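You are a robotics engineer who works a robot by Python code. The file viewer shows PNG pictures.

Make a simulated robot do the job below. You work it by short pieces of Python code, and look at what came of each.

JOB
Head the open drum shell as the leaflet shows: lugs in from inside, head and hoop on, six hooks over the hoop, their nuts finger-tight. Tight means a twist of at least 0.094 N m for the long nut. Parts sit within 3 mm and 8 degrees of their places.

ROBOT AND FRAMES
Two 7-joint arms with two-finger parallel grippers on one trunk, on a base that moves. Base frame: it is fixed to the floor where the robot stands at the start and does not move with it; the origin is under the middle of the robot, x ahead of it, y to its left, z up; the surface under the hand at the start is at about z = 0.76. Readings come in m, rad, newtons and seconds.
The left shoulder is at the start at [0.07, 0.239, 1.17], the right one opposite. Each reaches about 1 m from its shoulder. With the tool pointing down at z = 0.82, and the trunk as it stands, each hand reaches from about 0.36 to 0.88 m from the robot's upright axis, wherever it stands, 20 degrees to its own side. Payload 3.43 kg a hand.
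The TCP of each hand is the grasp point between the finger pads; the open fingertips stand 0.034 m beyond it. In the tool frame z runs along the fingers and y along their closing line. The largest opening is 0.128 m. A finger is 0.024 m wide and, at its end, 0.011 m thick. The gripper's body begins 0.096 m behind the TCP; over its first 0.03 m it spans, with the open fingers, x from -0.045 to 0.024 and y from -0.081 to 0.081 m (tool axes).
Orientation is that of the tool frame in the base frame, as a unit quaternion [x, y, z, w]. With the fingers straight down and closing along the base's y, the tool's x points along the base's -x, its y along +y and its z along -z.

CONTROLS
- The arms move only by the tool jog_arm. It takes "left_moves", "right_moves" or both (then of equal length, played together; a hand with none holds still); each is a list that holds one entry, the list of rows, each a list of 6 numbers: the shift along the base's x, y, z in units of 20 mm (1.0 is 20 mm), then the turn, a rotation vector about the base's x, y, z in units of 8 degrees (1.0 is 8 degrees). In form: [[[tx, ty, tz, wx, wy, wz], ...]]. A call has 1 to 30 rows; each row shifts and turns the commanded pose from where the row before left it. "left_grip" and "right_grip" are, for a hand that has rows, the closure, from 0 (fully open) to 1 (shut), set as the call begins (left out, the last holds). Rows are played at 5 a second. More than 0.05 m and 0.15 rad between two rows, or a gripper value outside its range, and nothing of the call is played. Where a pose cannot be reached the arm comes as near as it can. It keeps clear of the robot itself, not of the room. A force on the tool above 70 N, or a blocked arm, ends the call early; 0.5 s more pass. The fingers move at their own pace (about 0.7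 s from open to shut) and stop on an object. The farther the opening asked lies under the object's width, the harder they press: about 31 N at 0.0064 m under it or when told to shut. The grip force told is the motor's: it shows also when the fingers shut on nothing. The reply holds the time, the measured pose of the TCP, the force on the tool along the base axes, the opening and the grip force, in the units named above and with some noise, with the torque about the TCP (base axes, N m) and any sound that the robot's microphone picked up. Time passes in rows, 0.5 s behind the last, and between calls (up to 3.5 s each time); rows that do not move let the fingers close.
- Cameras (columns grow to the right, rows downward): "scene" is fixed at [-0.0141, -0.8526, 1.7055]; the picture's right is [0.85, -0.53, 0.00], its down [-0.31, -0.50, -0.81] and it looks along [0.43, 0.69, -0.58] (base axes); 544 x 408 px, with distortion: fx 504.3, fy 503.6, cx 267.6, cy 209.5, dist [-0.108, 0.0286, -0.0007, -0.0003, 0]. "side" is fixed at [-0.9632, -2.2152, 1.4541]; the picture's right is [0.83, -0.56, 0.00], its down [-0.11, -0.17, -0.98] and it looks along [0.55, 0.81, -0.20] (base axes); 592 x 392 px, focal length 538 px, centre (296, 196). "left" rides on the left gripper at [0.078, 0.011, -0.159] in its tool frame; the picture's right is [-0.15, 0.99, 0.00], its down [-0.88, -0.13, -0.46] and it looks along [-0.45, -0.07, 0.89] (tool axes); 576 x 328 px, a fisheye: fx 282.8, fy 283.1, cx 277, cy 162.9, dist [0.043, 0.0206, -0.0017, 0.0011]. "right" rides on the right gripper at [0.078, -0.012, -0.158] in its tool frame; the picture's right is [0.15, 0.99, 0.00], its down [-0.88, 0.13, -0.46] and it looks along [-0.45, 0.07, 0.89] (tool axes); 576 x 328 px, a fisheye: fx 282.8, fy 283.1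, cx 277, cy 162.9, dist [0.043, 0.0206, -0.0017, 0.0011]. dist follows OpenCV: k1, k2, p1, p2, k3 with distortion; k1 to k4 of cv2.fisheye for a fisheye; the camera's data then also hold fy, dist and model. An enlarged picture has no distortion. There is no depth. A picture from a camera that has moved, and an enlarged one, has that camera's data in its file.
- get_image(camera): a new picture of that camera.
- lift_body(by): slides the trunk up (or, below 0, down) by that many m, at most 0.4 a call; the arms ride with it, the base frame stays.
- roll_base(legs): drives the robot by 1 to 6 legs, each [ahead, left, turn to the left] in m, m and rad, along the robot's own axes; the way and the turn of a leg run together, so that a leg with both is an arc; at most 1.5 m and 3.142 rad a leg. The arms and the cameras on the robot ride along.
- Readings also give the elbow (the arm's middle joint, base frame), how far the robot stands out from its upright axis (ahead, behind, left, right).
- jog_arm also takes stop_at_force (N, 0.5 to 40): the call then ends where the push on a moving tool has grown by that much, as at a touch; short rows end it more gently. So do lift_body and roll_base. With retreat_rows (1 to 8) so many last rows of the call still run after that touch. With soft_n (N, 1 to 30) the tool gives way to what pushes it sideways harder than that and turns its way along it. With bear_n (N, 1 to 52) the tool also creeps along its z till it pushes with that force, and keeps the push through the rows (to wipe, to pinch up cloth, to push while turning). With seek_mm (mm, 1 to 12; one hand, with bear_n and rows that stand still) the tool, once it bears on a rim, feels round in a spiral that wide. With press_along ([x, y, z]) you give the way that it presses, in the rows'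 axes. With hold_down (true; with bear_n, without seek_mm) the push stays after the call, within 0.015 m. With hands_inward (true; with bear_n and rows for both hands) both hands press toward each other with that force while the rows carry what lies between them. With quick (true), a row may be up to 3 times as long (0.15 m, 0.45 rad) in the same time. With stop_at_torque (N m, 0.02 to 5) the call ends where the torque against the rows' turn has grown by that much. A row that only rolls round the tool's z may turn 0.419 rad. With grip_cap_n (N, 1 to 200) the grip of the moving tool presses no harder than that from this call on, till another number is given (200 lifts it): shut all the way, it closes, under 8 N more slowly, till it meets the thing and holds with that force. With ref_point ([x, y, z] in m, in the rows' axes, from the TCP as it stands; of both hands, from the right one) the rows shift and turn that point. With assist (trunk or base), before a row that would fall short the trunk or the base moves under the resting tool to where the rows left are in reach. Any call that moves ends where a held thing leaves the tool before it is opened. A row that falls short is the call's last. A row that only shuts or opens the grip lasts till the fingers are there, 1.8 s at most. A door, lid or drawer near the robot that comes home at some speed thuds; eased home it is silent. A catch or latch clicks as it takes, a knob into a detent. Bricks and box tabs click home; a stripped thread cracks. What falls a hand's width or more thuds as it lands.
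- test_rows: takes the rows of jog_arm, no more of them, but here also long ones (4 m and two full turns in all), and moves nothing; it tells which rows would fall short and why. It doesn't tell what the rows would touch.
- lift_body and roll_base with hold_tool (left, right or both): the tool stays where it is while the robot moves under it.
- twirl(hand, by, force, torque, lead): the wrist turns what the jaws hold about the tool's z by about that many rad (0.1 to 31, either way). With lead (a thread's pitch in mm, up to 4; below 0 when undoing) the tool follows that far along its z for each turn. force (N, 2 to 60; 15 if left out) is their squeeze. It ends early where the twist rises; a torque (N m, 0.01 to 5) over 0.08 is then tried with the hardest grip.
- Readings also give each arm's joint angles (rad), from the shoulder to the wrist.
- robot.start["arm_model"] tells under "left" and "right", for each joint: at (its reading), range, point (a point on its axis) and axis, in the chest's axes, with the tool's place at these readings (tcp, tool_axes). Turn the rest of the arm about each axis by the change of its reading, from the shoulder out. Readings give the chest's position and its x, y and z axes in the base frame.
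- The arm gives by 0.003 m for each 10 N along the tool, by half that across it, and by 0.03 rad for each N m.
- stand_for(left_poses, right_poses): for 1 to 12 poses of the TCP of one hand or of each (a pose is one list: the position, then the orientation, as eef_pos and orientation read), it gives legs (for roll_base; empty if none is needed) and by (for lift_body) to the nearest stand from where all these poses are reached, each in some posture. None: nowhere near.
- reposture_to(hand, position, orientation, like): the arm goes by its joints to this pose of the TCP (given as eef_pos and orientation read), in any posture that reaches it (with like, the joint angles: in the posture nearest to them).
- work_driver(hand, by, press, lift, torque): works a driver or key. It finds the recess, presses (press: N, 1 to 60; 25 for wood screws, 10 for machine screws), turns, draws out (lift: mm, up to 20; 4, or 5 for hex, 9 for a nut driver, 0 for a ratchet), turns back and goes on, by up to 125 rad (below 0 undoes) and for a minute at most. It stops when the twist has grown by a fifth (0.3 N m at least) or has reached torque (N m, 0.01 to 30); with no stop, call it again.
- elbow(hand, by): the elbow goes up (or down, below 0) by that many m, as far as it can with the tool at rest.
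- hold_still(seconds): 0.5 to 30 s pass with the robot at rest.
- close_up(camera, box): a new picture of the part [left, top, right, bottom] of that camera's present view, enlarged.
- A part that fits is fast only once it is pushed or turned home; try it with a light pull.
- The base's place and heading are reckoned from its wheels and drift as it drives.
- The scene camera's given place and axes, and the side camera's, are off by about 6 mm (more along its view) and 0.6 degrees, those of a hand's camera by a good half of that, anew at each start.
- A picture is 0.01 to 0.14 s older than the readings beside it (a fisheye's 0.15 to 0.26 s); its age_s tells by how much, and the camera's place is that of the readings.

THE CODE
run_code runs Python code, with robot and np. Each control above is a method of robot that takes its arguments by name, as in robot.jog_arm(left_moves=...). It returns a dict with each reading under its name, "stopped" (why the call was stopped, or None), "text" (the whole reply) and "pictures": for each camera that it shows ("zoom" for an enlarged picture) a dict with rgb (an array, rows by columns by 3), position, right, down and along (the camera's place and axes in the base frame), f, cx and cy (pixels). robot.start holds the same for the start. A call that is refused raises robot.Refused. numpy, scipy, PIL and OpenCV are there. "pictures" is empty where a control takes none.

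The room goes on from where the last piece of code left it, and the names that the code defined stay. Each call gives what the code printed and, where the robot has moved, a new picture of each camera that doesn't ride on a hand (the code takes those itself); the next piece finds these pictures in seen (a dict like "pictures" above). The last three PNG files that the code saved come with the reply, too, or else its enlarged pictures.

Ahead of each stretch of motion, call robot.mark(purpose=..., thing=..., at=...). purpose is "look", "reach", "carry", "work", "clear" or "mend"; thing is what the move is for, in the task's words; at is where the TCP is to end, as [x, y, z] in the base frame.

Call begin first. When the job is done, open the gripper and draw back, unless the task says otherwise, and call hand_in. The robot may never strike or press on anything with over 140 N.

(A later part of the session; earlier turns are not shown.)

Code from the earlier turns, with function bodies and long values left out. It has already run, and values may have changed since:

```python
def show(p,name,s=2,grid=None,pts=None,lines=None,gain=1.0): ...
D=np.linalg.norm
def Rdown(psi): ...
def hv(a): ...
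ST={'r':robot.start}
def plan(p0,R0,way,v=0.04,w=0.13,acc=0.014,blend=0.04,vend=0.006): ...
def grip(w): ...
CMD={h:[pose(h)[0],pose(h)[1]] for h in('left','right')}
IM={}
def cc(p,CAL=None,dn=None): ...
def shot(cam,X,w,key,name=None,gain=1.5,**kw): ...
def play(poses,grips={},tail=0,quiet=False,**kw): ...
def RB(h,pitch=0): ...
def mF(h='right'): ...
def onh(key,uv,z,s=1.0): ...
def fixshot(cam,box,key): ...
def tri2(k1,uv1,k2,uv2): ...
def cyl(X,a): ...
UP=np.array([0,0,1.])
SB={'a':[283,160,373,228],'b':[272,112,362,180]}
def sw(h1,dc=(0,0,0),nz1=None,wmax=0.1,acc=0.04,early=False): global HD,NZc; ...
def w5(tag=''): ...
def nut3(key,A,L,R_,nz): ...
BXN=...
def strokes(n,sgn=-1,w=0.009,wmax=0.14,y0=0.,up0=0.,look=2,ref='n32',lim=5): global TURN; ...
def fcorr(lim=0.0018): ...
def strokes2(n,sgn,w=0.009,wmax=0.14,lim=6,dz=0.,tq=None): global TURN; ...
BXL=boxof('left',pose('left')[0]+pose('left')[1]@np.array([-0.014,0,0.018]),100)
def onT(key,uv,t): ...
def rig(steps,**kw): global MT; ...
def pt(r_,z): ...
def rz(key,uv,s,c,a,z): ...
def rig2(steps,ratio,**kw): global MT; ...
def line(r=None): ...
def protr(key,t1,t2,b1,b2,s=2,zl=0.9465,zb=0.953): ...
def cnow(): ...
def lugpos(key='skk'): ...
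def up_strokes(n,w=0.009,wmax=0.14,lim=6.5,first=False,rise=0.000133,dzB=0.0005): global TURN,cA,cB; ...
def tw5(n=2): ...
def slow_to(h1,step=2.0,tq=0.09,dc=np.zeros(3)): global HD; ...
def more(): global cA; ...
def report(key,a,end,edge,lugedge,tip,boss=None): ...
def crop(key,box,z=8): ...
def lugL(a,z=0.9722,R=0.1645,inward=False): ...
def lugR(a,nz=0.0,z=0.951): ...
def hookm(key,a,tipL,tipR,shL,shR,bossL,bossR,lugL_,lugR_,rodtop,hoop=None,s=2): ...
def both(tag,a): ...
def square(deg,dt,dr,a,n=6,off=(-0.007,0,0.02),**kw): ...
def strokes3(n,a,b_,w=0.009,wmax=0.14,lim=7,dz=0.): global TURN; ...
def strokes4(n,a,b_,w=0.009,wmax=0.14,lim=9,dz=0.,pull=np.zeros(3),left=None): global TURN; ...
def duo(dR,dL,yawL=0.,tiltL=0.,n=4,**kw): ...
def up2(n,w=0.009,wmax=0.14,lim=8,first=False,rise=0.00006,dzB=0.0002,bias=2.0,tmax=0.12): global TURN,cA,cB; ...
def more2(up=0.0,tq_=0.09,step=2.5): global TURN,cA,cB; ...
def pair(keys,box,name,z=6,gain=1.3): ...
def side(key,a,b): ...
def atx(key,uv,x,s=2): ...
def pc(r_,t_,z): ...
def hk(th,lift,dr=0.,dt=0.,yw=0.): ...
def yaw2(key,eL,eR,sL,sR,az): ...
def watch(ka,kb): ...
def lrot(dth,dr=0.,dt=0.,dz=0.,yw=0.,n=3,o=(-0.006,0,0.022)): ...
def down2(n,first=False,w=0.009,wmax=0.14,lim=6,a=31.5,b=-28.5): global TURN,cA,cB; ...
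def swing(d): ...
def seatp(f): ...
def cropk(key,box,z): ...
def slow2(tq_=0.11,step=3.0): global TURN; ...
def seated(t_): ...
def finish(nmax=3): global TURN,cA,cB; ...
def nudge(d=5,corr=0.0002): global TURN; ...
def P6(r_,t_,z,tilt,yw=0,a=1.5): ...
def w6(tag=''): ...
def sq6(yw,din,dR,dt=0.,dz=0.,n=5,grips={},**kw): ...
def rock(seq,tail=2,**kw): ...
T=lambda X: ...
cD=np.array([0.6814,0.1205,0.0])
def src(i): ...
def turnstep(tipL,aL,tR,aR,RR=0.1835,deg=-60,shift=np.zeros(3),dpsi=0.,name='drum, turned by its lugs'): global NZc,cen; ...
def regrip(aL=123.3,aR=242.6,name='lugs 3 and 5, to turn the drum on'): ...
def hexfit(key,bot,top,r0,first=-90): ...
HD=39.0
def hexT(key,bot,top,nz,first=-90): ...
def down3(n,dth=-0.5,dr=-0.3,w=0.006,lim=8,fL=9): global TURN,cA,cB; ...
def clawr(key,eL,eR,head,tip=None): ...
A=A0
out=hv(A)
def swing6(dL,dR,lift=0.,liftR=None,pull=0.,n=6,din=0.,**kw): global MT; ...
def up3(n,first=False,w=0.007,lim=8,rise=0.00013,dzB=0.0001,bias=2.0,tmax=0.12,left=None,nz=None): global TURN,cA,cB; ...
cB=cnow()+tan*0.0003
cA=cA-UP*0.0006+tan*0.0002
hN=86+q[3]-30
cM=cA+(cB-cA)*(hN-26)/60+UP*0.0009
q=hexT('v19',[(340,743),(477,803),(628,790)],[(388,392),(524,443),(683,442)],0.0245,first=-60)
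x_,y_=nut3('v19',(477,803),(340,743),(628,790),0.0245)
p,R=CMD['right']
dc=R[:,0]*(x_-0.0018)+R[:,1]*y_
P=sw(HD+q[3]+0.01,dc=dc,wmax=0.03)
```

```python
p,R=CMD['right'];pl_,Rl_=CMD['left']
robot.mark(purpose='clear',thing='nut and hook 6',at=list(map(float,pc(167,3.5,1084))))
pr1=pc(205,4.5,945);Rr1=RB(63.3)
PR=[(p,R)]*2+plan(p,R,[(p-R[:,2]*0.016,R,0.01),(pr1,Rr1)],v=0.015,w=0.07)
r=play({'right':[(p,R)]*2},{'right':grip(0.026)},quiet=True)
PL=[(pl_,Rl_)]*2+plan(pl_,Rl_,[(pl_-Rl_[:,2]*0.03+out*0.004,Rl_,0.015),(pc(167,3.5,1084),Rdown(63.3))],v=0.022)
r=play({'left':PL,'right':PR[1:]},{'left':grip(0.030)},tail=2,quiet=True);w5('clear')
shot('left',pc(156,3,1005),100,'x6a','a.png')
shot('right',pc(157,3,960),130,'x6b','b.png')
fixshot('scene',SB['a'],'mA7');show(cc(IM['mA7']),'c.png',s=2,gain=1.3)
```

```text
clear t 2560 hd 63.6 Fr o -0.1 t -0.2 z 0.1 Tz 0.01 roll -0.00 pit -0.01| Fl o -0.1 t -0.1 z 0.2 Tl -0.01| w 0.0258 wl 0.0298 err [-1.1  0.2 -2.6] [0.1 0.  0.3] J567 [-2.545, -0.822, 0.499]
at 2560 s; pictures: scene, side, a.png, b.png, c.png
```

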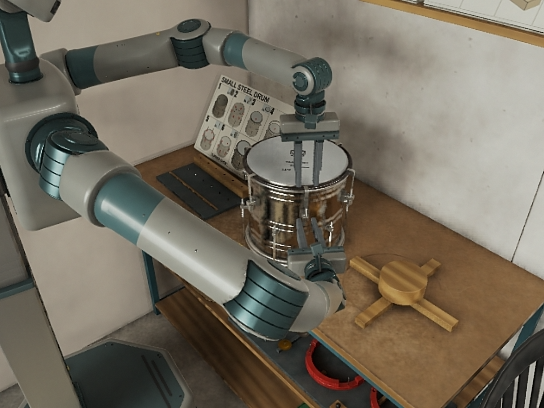

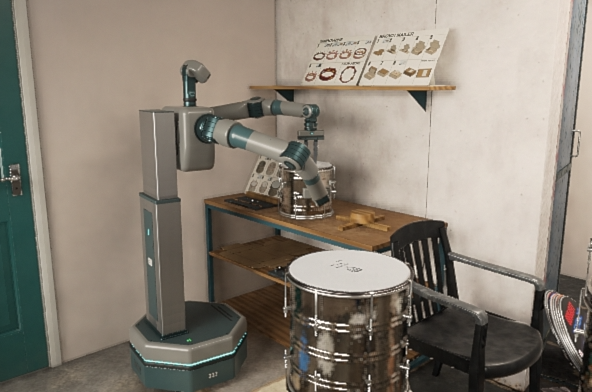

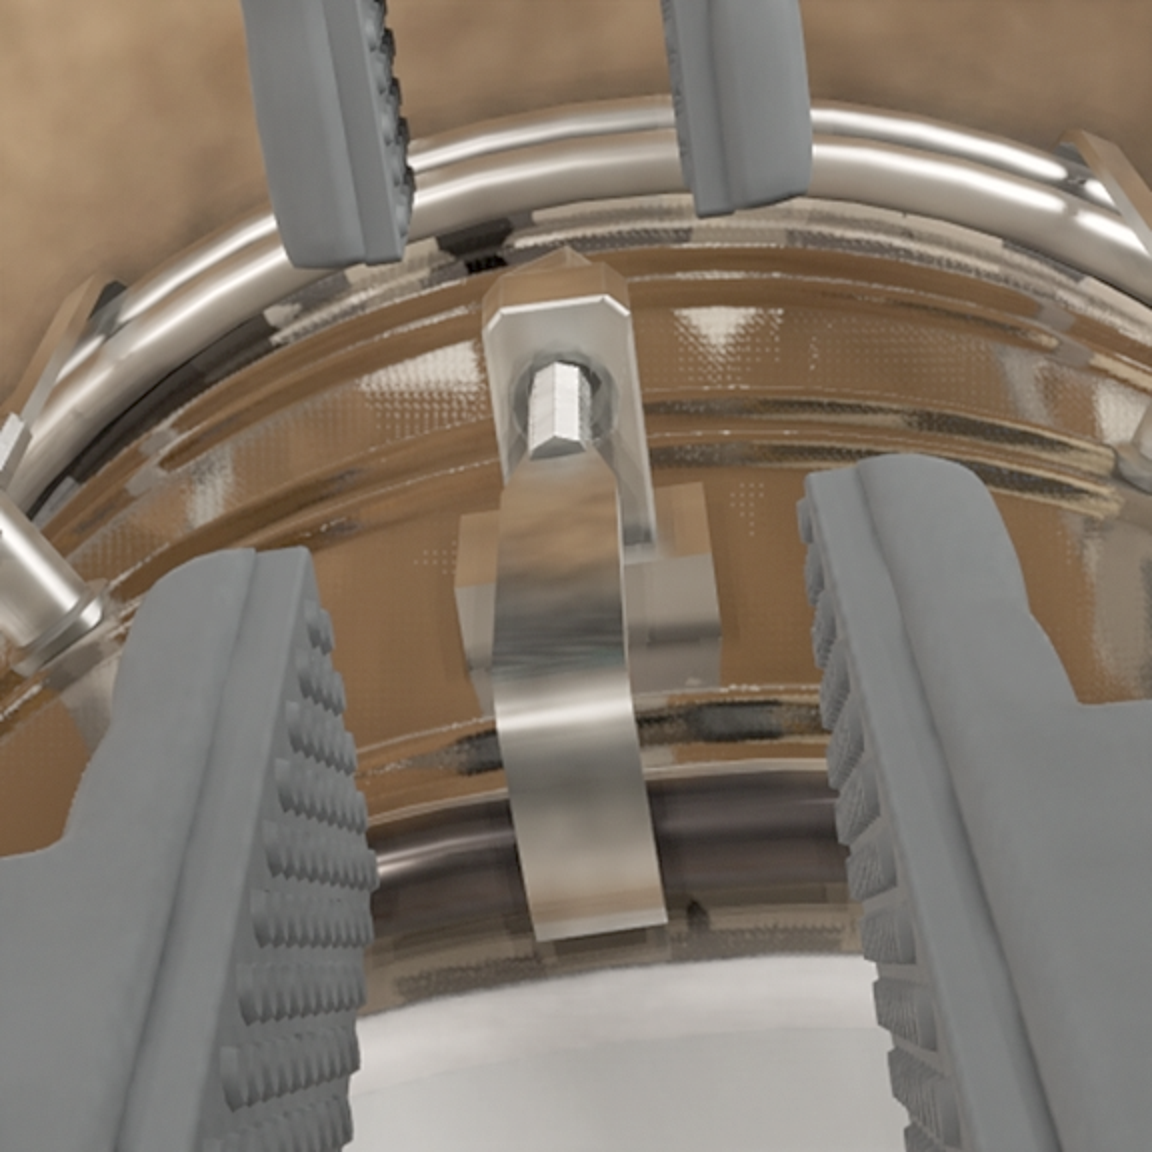

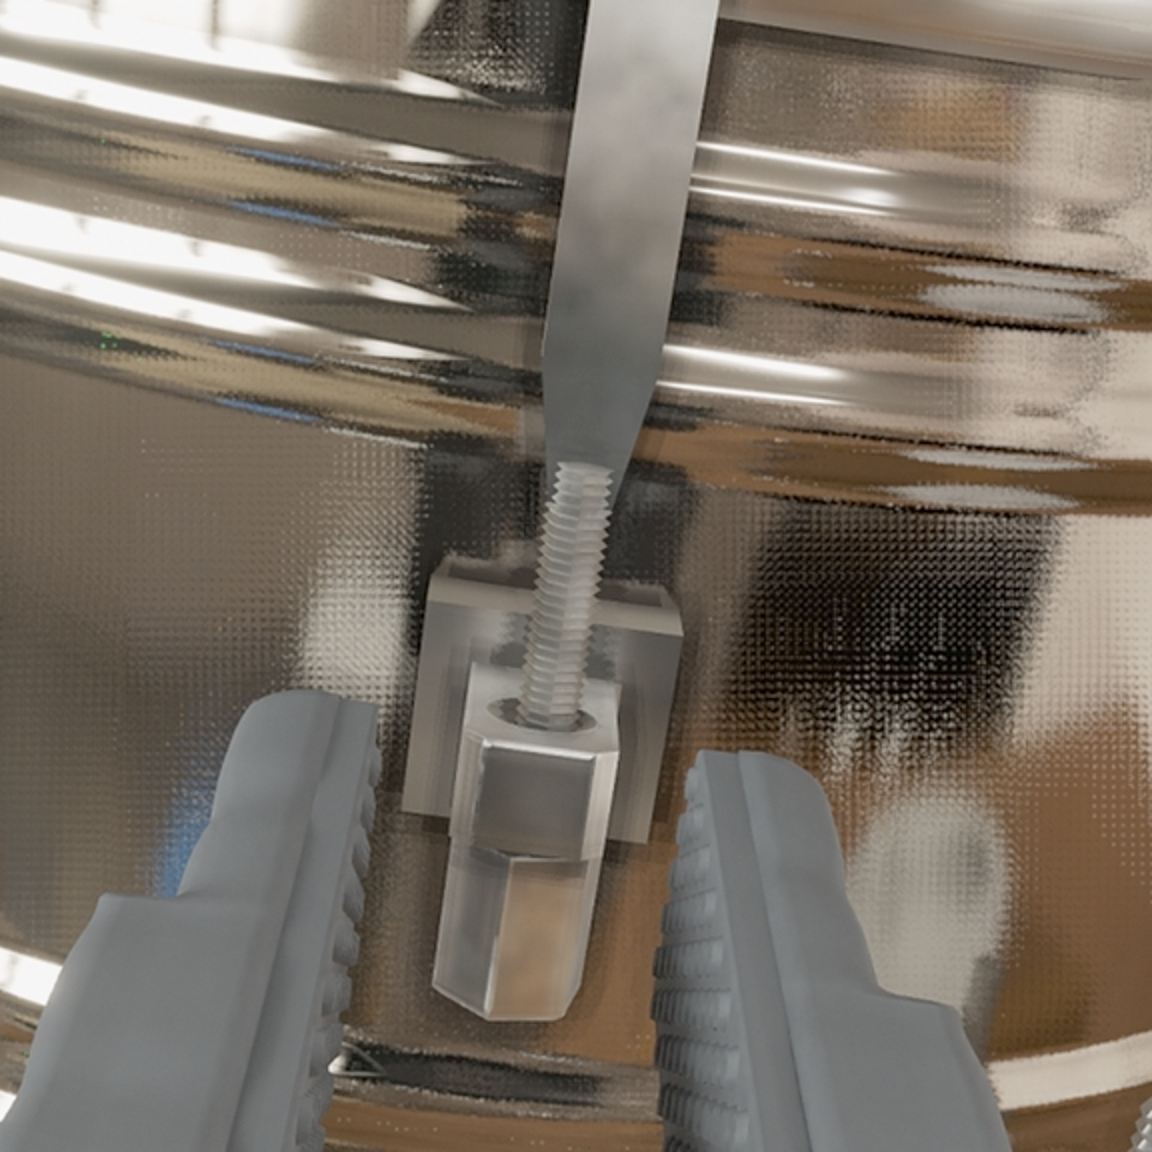

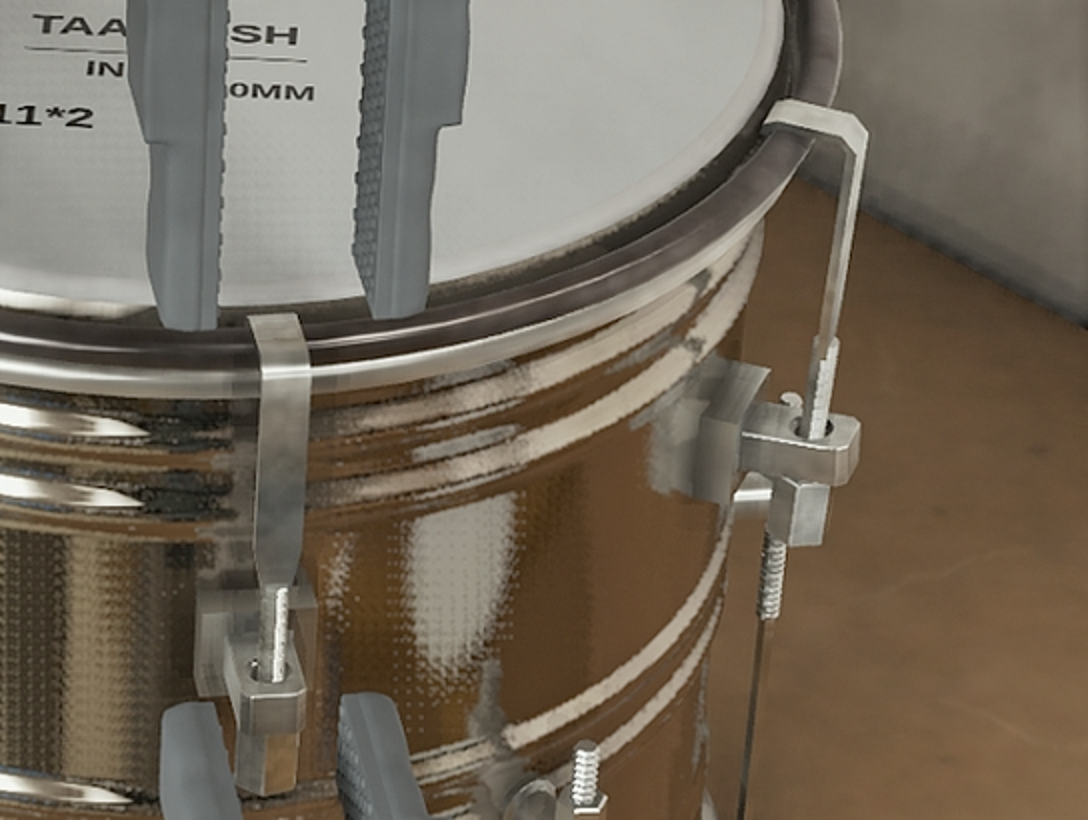

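```python
for n_,a,b in[('tip CW',(486,741),(607,295)),('tip CCW',(600,753),(502,308)),('boss CW',(426,602),(712,553)),('boss CCW',(683,635),(455,590))]:
    X,e=tri2('x6b',a,'x6a',b);print(n_,cyl(X,A),'%.1f'%(e*1e3))
report('x6a',243.6,[(538,941),(667,923)],[(632,715),(663,900)],[(655,535),(630,320)],[(502,308),(607,295)])
for uv,z,n in[((648,780),1.021,'hoop out'),((510,797),1.021,'hoop out'),((712,553),0.953,'boss'),((455,590),0.953,'boss')]:
    print(n,cyl(onh('x6a',uv,z,2),243.6))
shot('scene',np.r_[(cD+hv(183.5)*0.157)[:2],0.98],60,'y5','a.png',gain=1.3)
shot('scene',np.r_[(cD+hv(3.5)*0.15)[:2],1.02],30,'y2','b.png',gain=1.4)
shot('left',np.r_[(cD+hv(63)*0.02)[:2],1.02],320,'yall','c.png',gain=1.4)
```

```text
tip CW r 164.9 t -2.3 z 949.0 1.2
tip CCW r 165.0 t 7.7 z 949.4 0.9
boss CW r 140.1 t -9.8 z 953.1 1.6
boss CCW r 139.3 t 15.3 z 953.4 1.3
x6a width 9.8 ang 243.6 R 137.5 yaw(ccw) 0.7
  side edge yaw 1.4
  claw end r 137.5 t -0.1 z 1027.8
  lug yaw -0.9  at boss r 140.4 t -6.9 z 947.5 tip r 164.8 t -0.5 z 948.5 stands out 24.4
hoop out r 146.4 t -4.9 z 1021.0
hoop out r 146.5 t 5.6 z 1021.0
boss r 139.8 t -12.1 z 953.0
boss r 139.6 t 12.8 z 953.0
at 2560 s; pictures: a.png, b.png, c.png
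```

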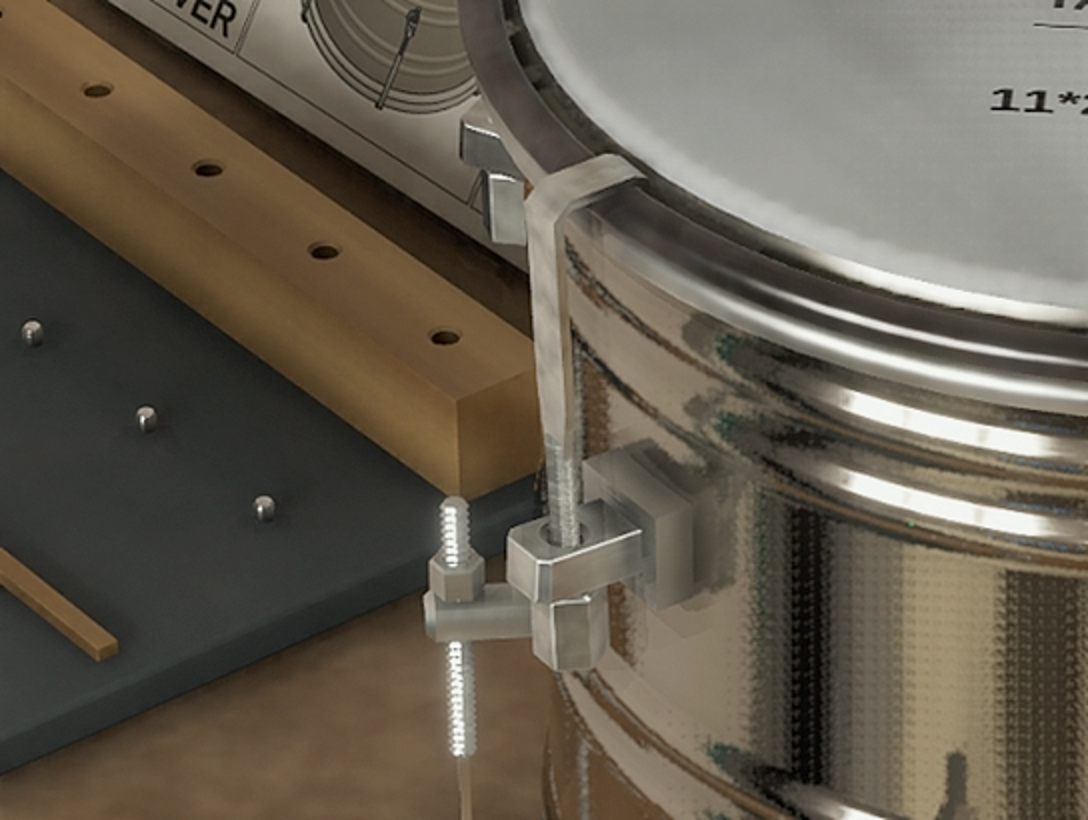

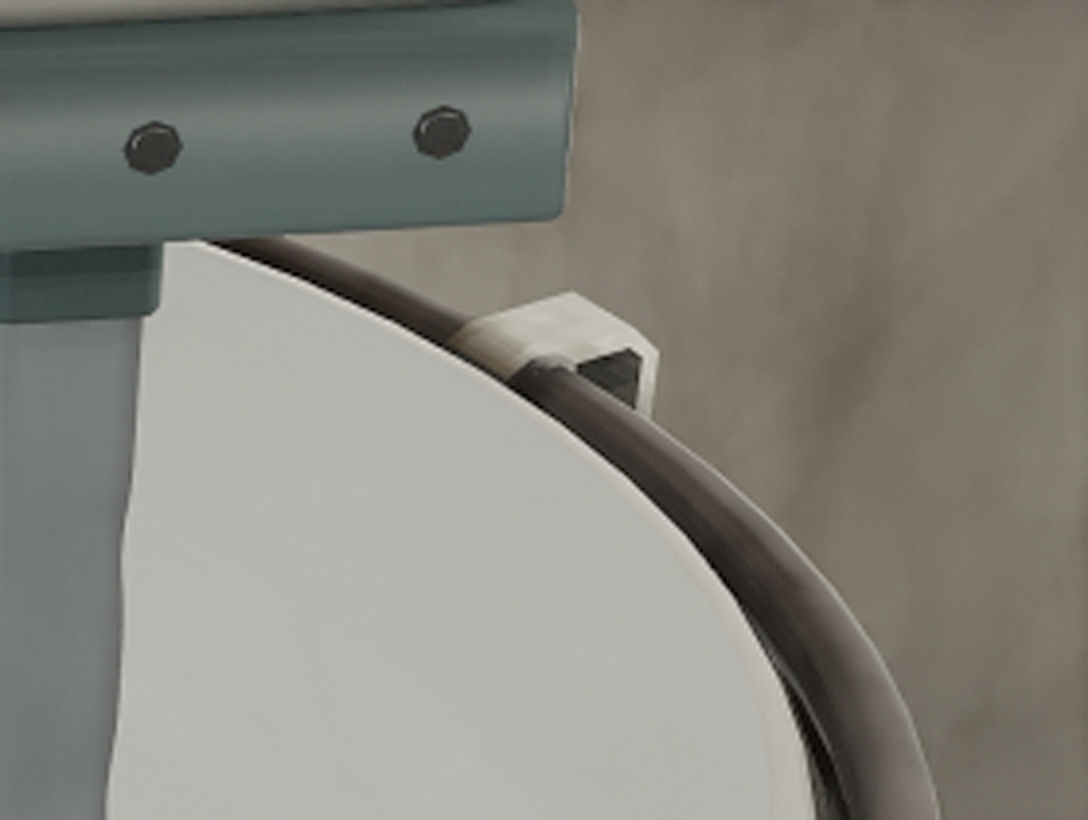

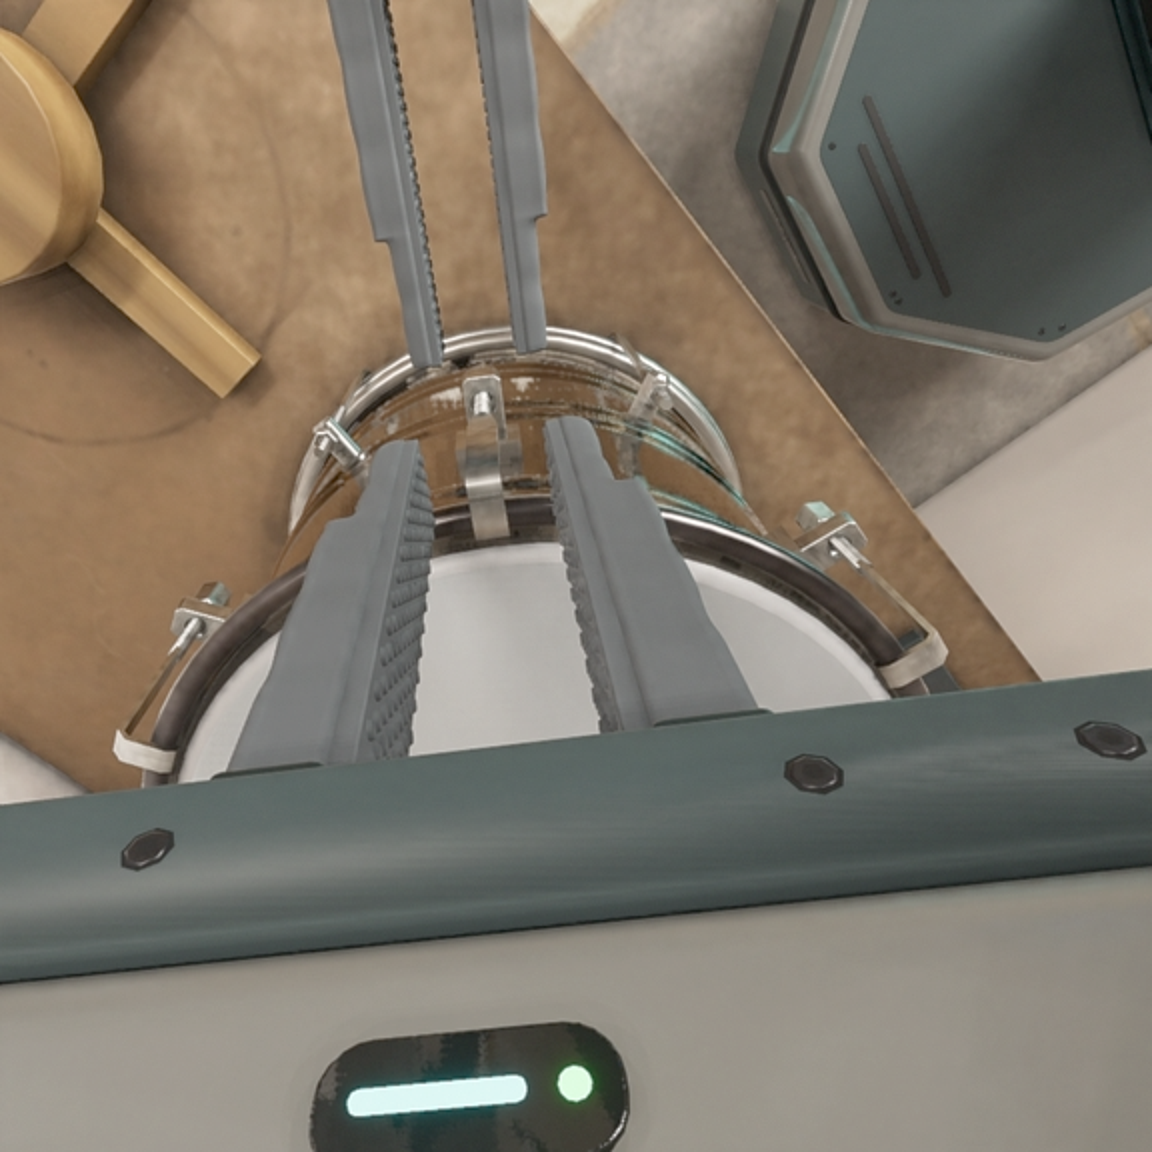

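```python
pl_,Rl_=CMD['left'];g5=lugL(183.6,z=1.086,R=0.167);g4=lugL(123.6,z=1.086,R=0.165)
robot.mark(purpose='mend',thing='lug 4, to turn the drum back to its first heading',at=list(map(float,g4[0])))
r=play({'left':plan(pl_,Rl_,[lugL(213.5,z=1.088,R=0.158)+(0.08,),g5],v=0.035,w=0.13)},{'left':grip(0.034)},tail=1,quiet=True)
shot('left',np.r_[(cD+hv(183.6)*0.156)[:2],1.005],100,'x5a','a.png')
pl_,Rl_=CMD['left']
r=play({'left':plan(pl_,Rl_,[lugL(153.5,z=1.088,R=0.158)+(0.08,),g4],v=0.035,w=0.13)},tail=2,quiet=True)
shot('left',np.r_[(cD+hv(123.6)*0.156)[:2],1.005],100,'x4a','b.png')
shot('left',np.r_[(cD+hv(63.6)*0.156)[:2],0.99],110,'x3s','c.png')
```

```text
at 2566 s; pictures: scene, side, a.png, b.png, c.png
```

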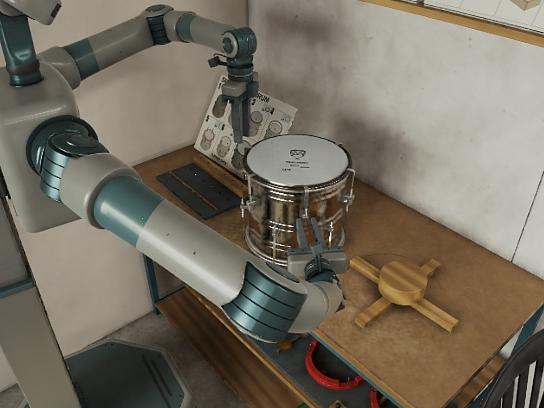

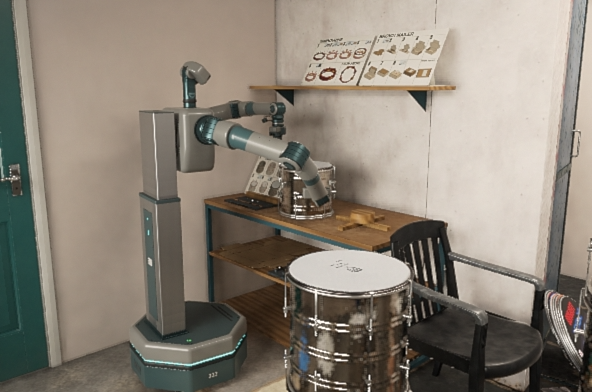

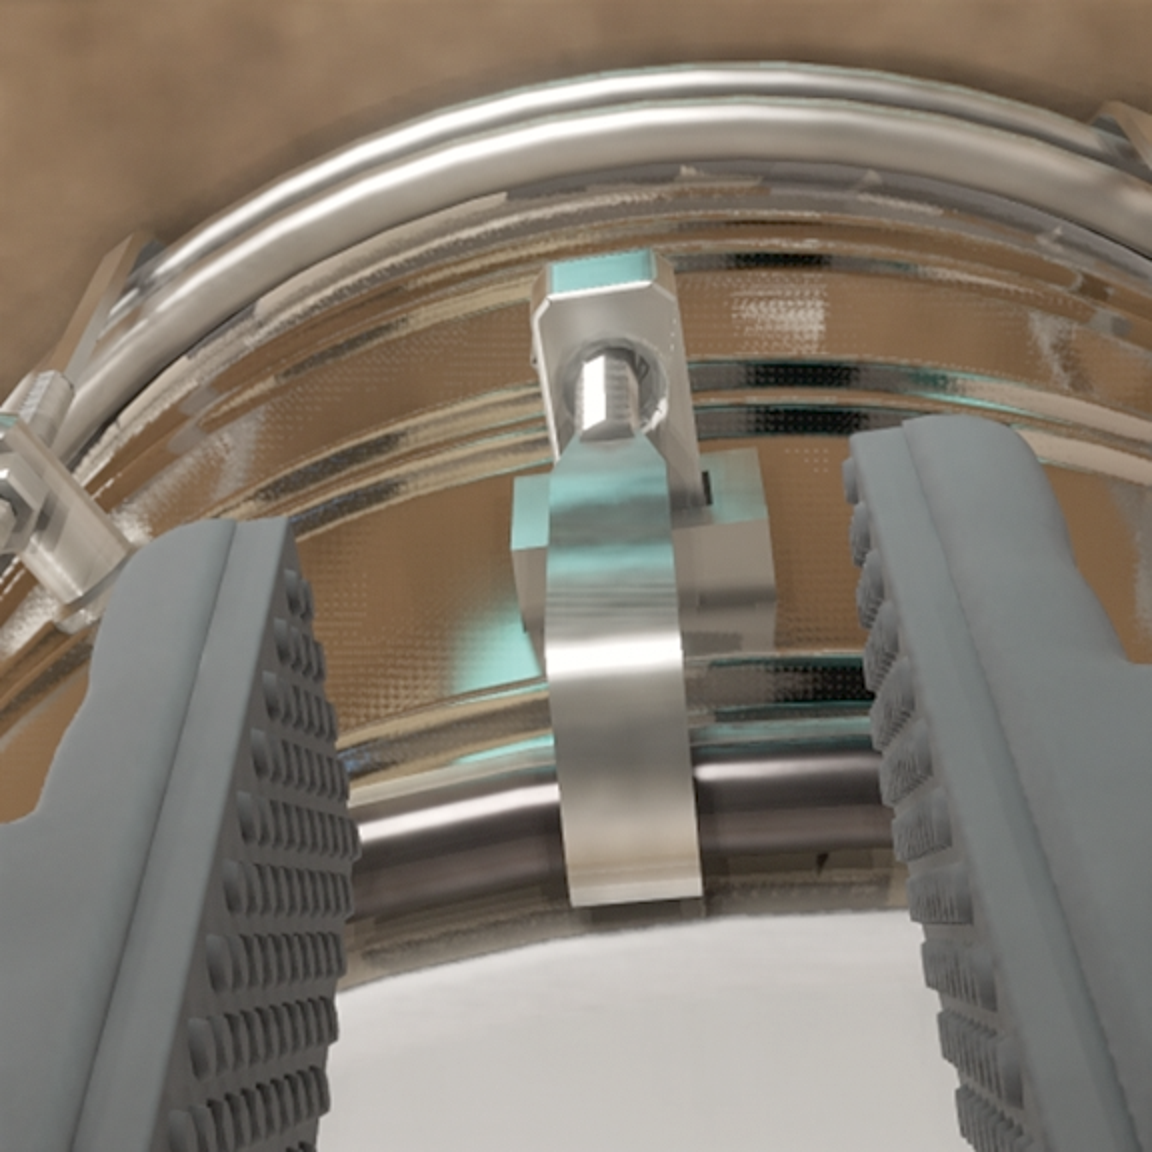

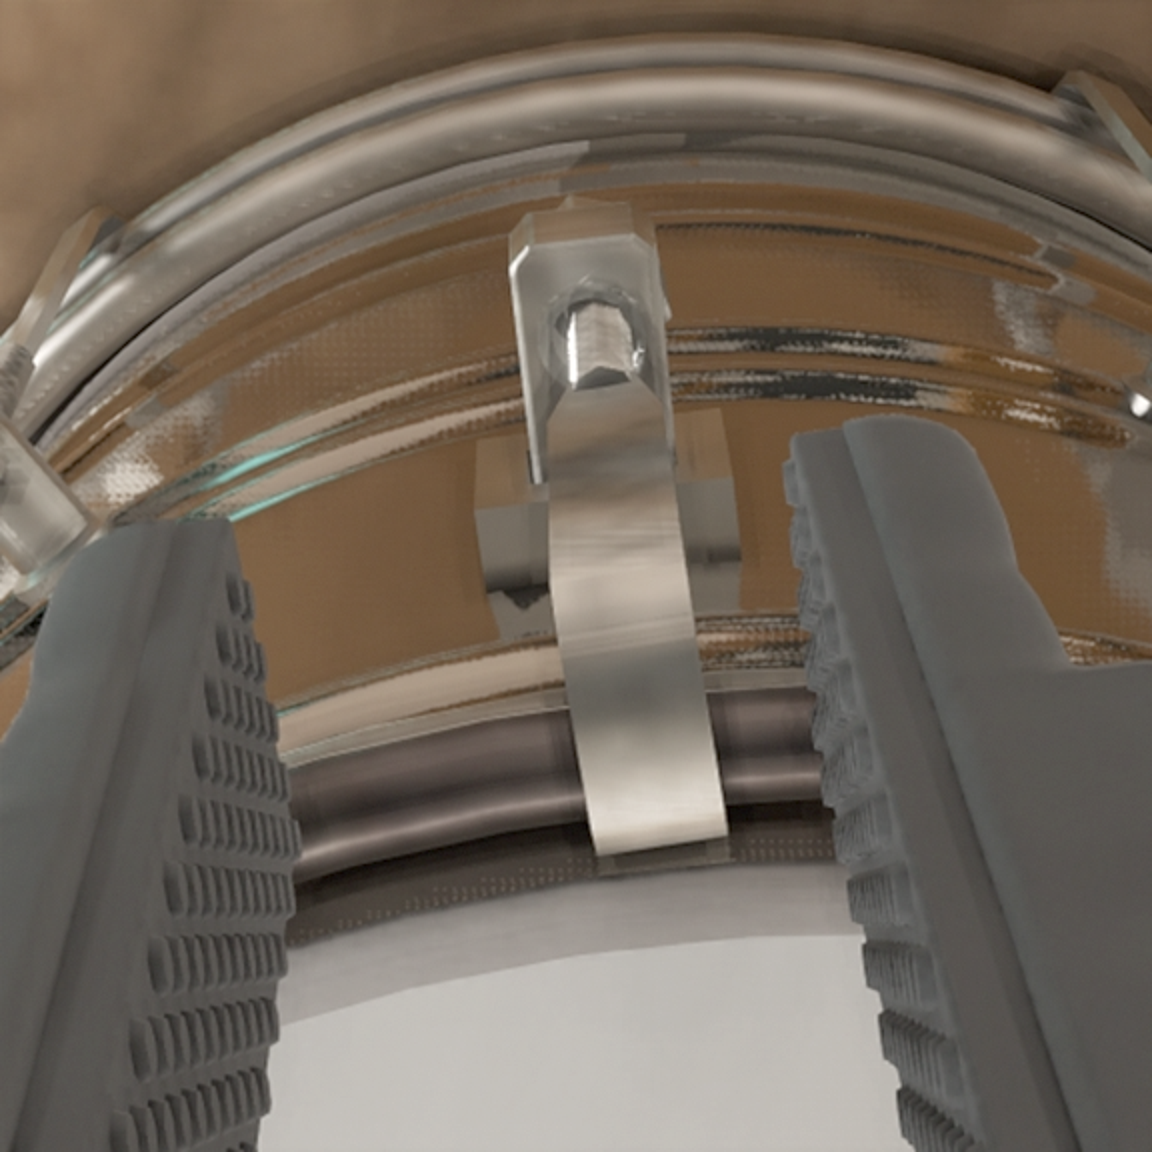

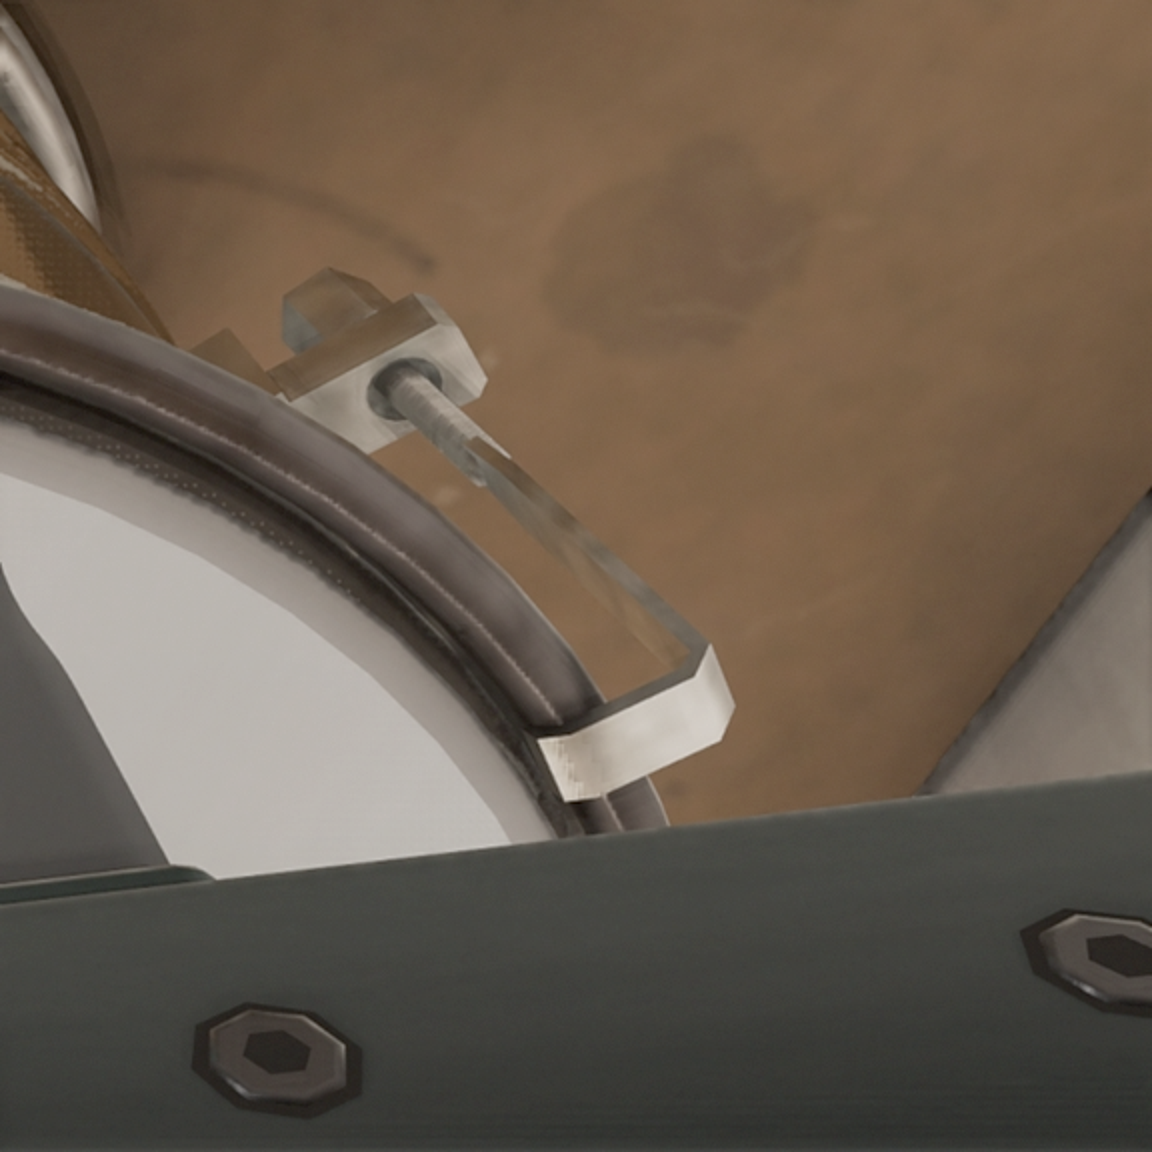

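```python
def full(key,a,end,edge,lugedge,tip,boss,hoop):
    B1,B2=onh(key,boss[0],0.953,2),onh(key,boss[1],0.953,2);B=(B1+B2)/2
    az=(np.degrees(np.arctan2(*(B2-B1)[[1,0]]))+90)%360
    print('--',key,'boss',cyl(B,a),'face normal %.1f'%az,'hoop',cyl(onh(key,hoop,1.021,2),a));report(key,a,end,edge,lugedge,tip)
full('x5a',183.6,[(571,907),(702,896)],[(681,655),(700,880)],[(704,500),(676,305)],[(550,295),(654,280)],[(511,549),(767,518)],(695,760))
full('x4a',123.6,[(597,855),(727,835)],[(695,620),(724,810)],[(536,480),(512,268)],[(528,246),(635,232)],[(475,509),(733,476)],(706,692))
full('x6a',243.6,[(538,941),(667,923)],[(632,715),(663,900)],[(655,535),(630,320)],[(502,308),(607,295)],[(455,590),(712,553)],(648,780))
a3=63.6
for n_,uv,z in[('end CCW',(538,739),1.0278),('end CW',(565,801),1.0278),('sh CCW',(695,677),1.031),('sh CW',(722,739),1.031),('in CCW',(565,738),1.031),('in CW',(592,798),1.031),('lug at boss CCW',(290,402),0.9475),('lug side out',(437,322),0.9485),('tip CCW',(452,322),0.9485),('tip CW',(486,378),0.9485),('hole',(404,388),0.948)]:
    print(n_,cyl(onh('x3s',uv,z,2),a3))
```

```text
-- x5a boss r 142.3 t -4.1 z 953.0 face normal 183.1 hoop r 147.4 t -7.7 z 1021.0
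x5a width 10.0 ang 182.8 R 139.4 yaw(ccw) -1.5
  side edge yaw -2.3
  claw end r 139.3 t -2.1 z 1027.8
  lug yaw 1.2  at boss r 143.0 t -10.7 z 947.5 tip r 165.5 t -3.6 z 948.5 stands out 22.5
-- x4a boss r 145.9 t -2.7 z 953.0 face normal 123.5 hoop r 152.2 t -9.6 z 1021.0
x4a width 9.8 ang 121.6 R 143.3 yaw(ccw) 4.0
  side edge yaw 2.0
  claw end r 143.2 t -4.9 z 1027.8
  lug yaw -1.4  at boss r 146.2 t 3.7 z 947.5 tip r 169.3 t -3.6 z 948.5 stands out 23.0
-- x6a boss r 139.7 t 0.3 z 953.0 face normal 244.1 hoop r 146.4 t -4.9 z 1021.0
x6a width 9.8 ang 243.6 R 137.5 yaw(ccw) 0.7
  side edge yaw 1.4
  claw end r 137.5 t -0.1 z 1027.8
  lug yaw -0.9  at boss r 140.4 t -6.9 z 947.5 tip r 164.8 t -0.5 z 948.5 stands out 24.4
end CCW r 144.2 t 8.0 z 1027.8
end CW r 143.1 t -1.7 z 1027.8
sh CCW r 160.8 t 8.3 z 1031.0
sh CW r 159.9 t -1.2 z 1031.0
in CCW r 146.4 t 9.3 z 1031.0
in CW r 145.4 t -0.0 z 1031.0
lug at boss CCW r 147.0 t 8.7 z 947.5
lug side out r 168.8 t 8.2 z 948.5
tip CCW r 170.4 t 6.9 z 948.5
tip CW r 170.4 t -4.0 z 948.5
hole r 160.7 t 1.3 z 948.0
at 2566 s; pictures: none, as the robot has not moved
```

```python
cD_old=cD.copy();cD=cD+np.array([0.0005,0.0033,0]);print(cD)
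pl_,Rl_=CMD['left'];g3=lugL(63.6,z=1.084,R=0.166)
robot.mark(purpose='mend',thing='lug 3, to turn the drum back to its first heading',at=list(map(float,g3[0])))
r=play({'left':plan(pl_,Rl_,[lugL(93.5,z=1.088,R=0.156)+(0.08,),g3],v=0.035,w=0.13)},tail=2,quiet=True)
shot('left',np.r_[(cD+hv(63.6)*0.154)[:2],1.005],100,'x3a','a.png')
shot('left',np.r_[(cD+hv(63.6)*0.150)[:2],1.028],48,'x3b','b.png')
shot('left',np.r_[(cD+hv(3.6)*0.156)[:2],0.99],110,'x2s','c.png')
```

```text
[0.6819 0.1238 0.    ]
at 2568 s; pictures: scene, side, a.png, b.png, c.png
```

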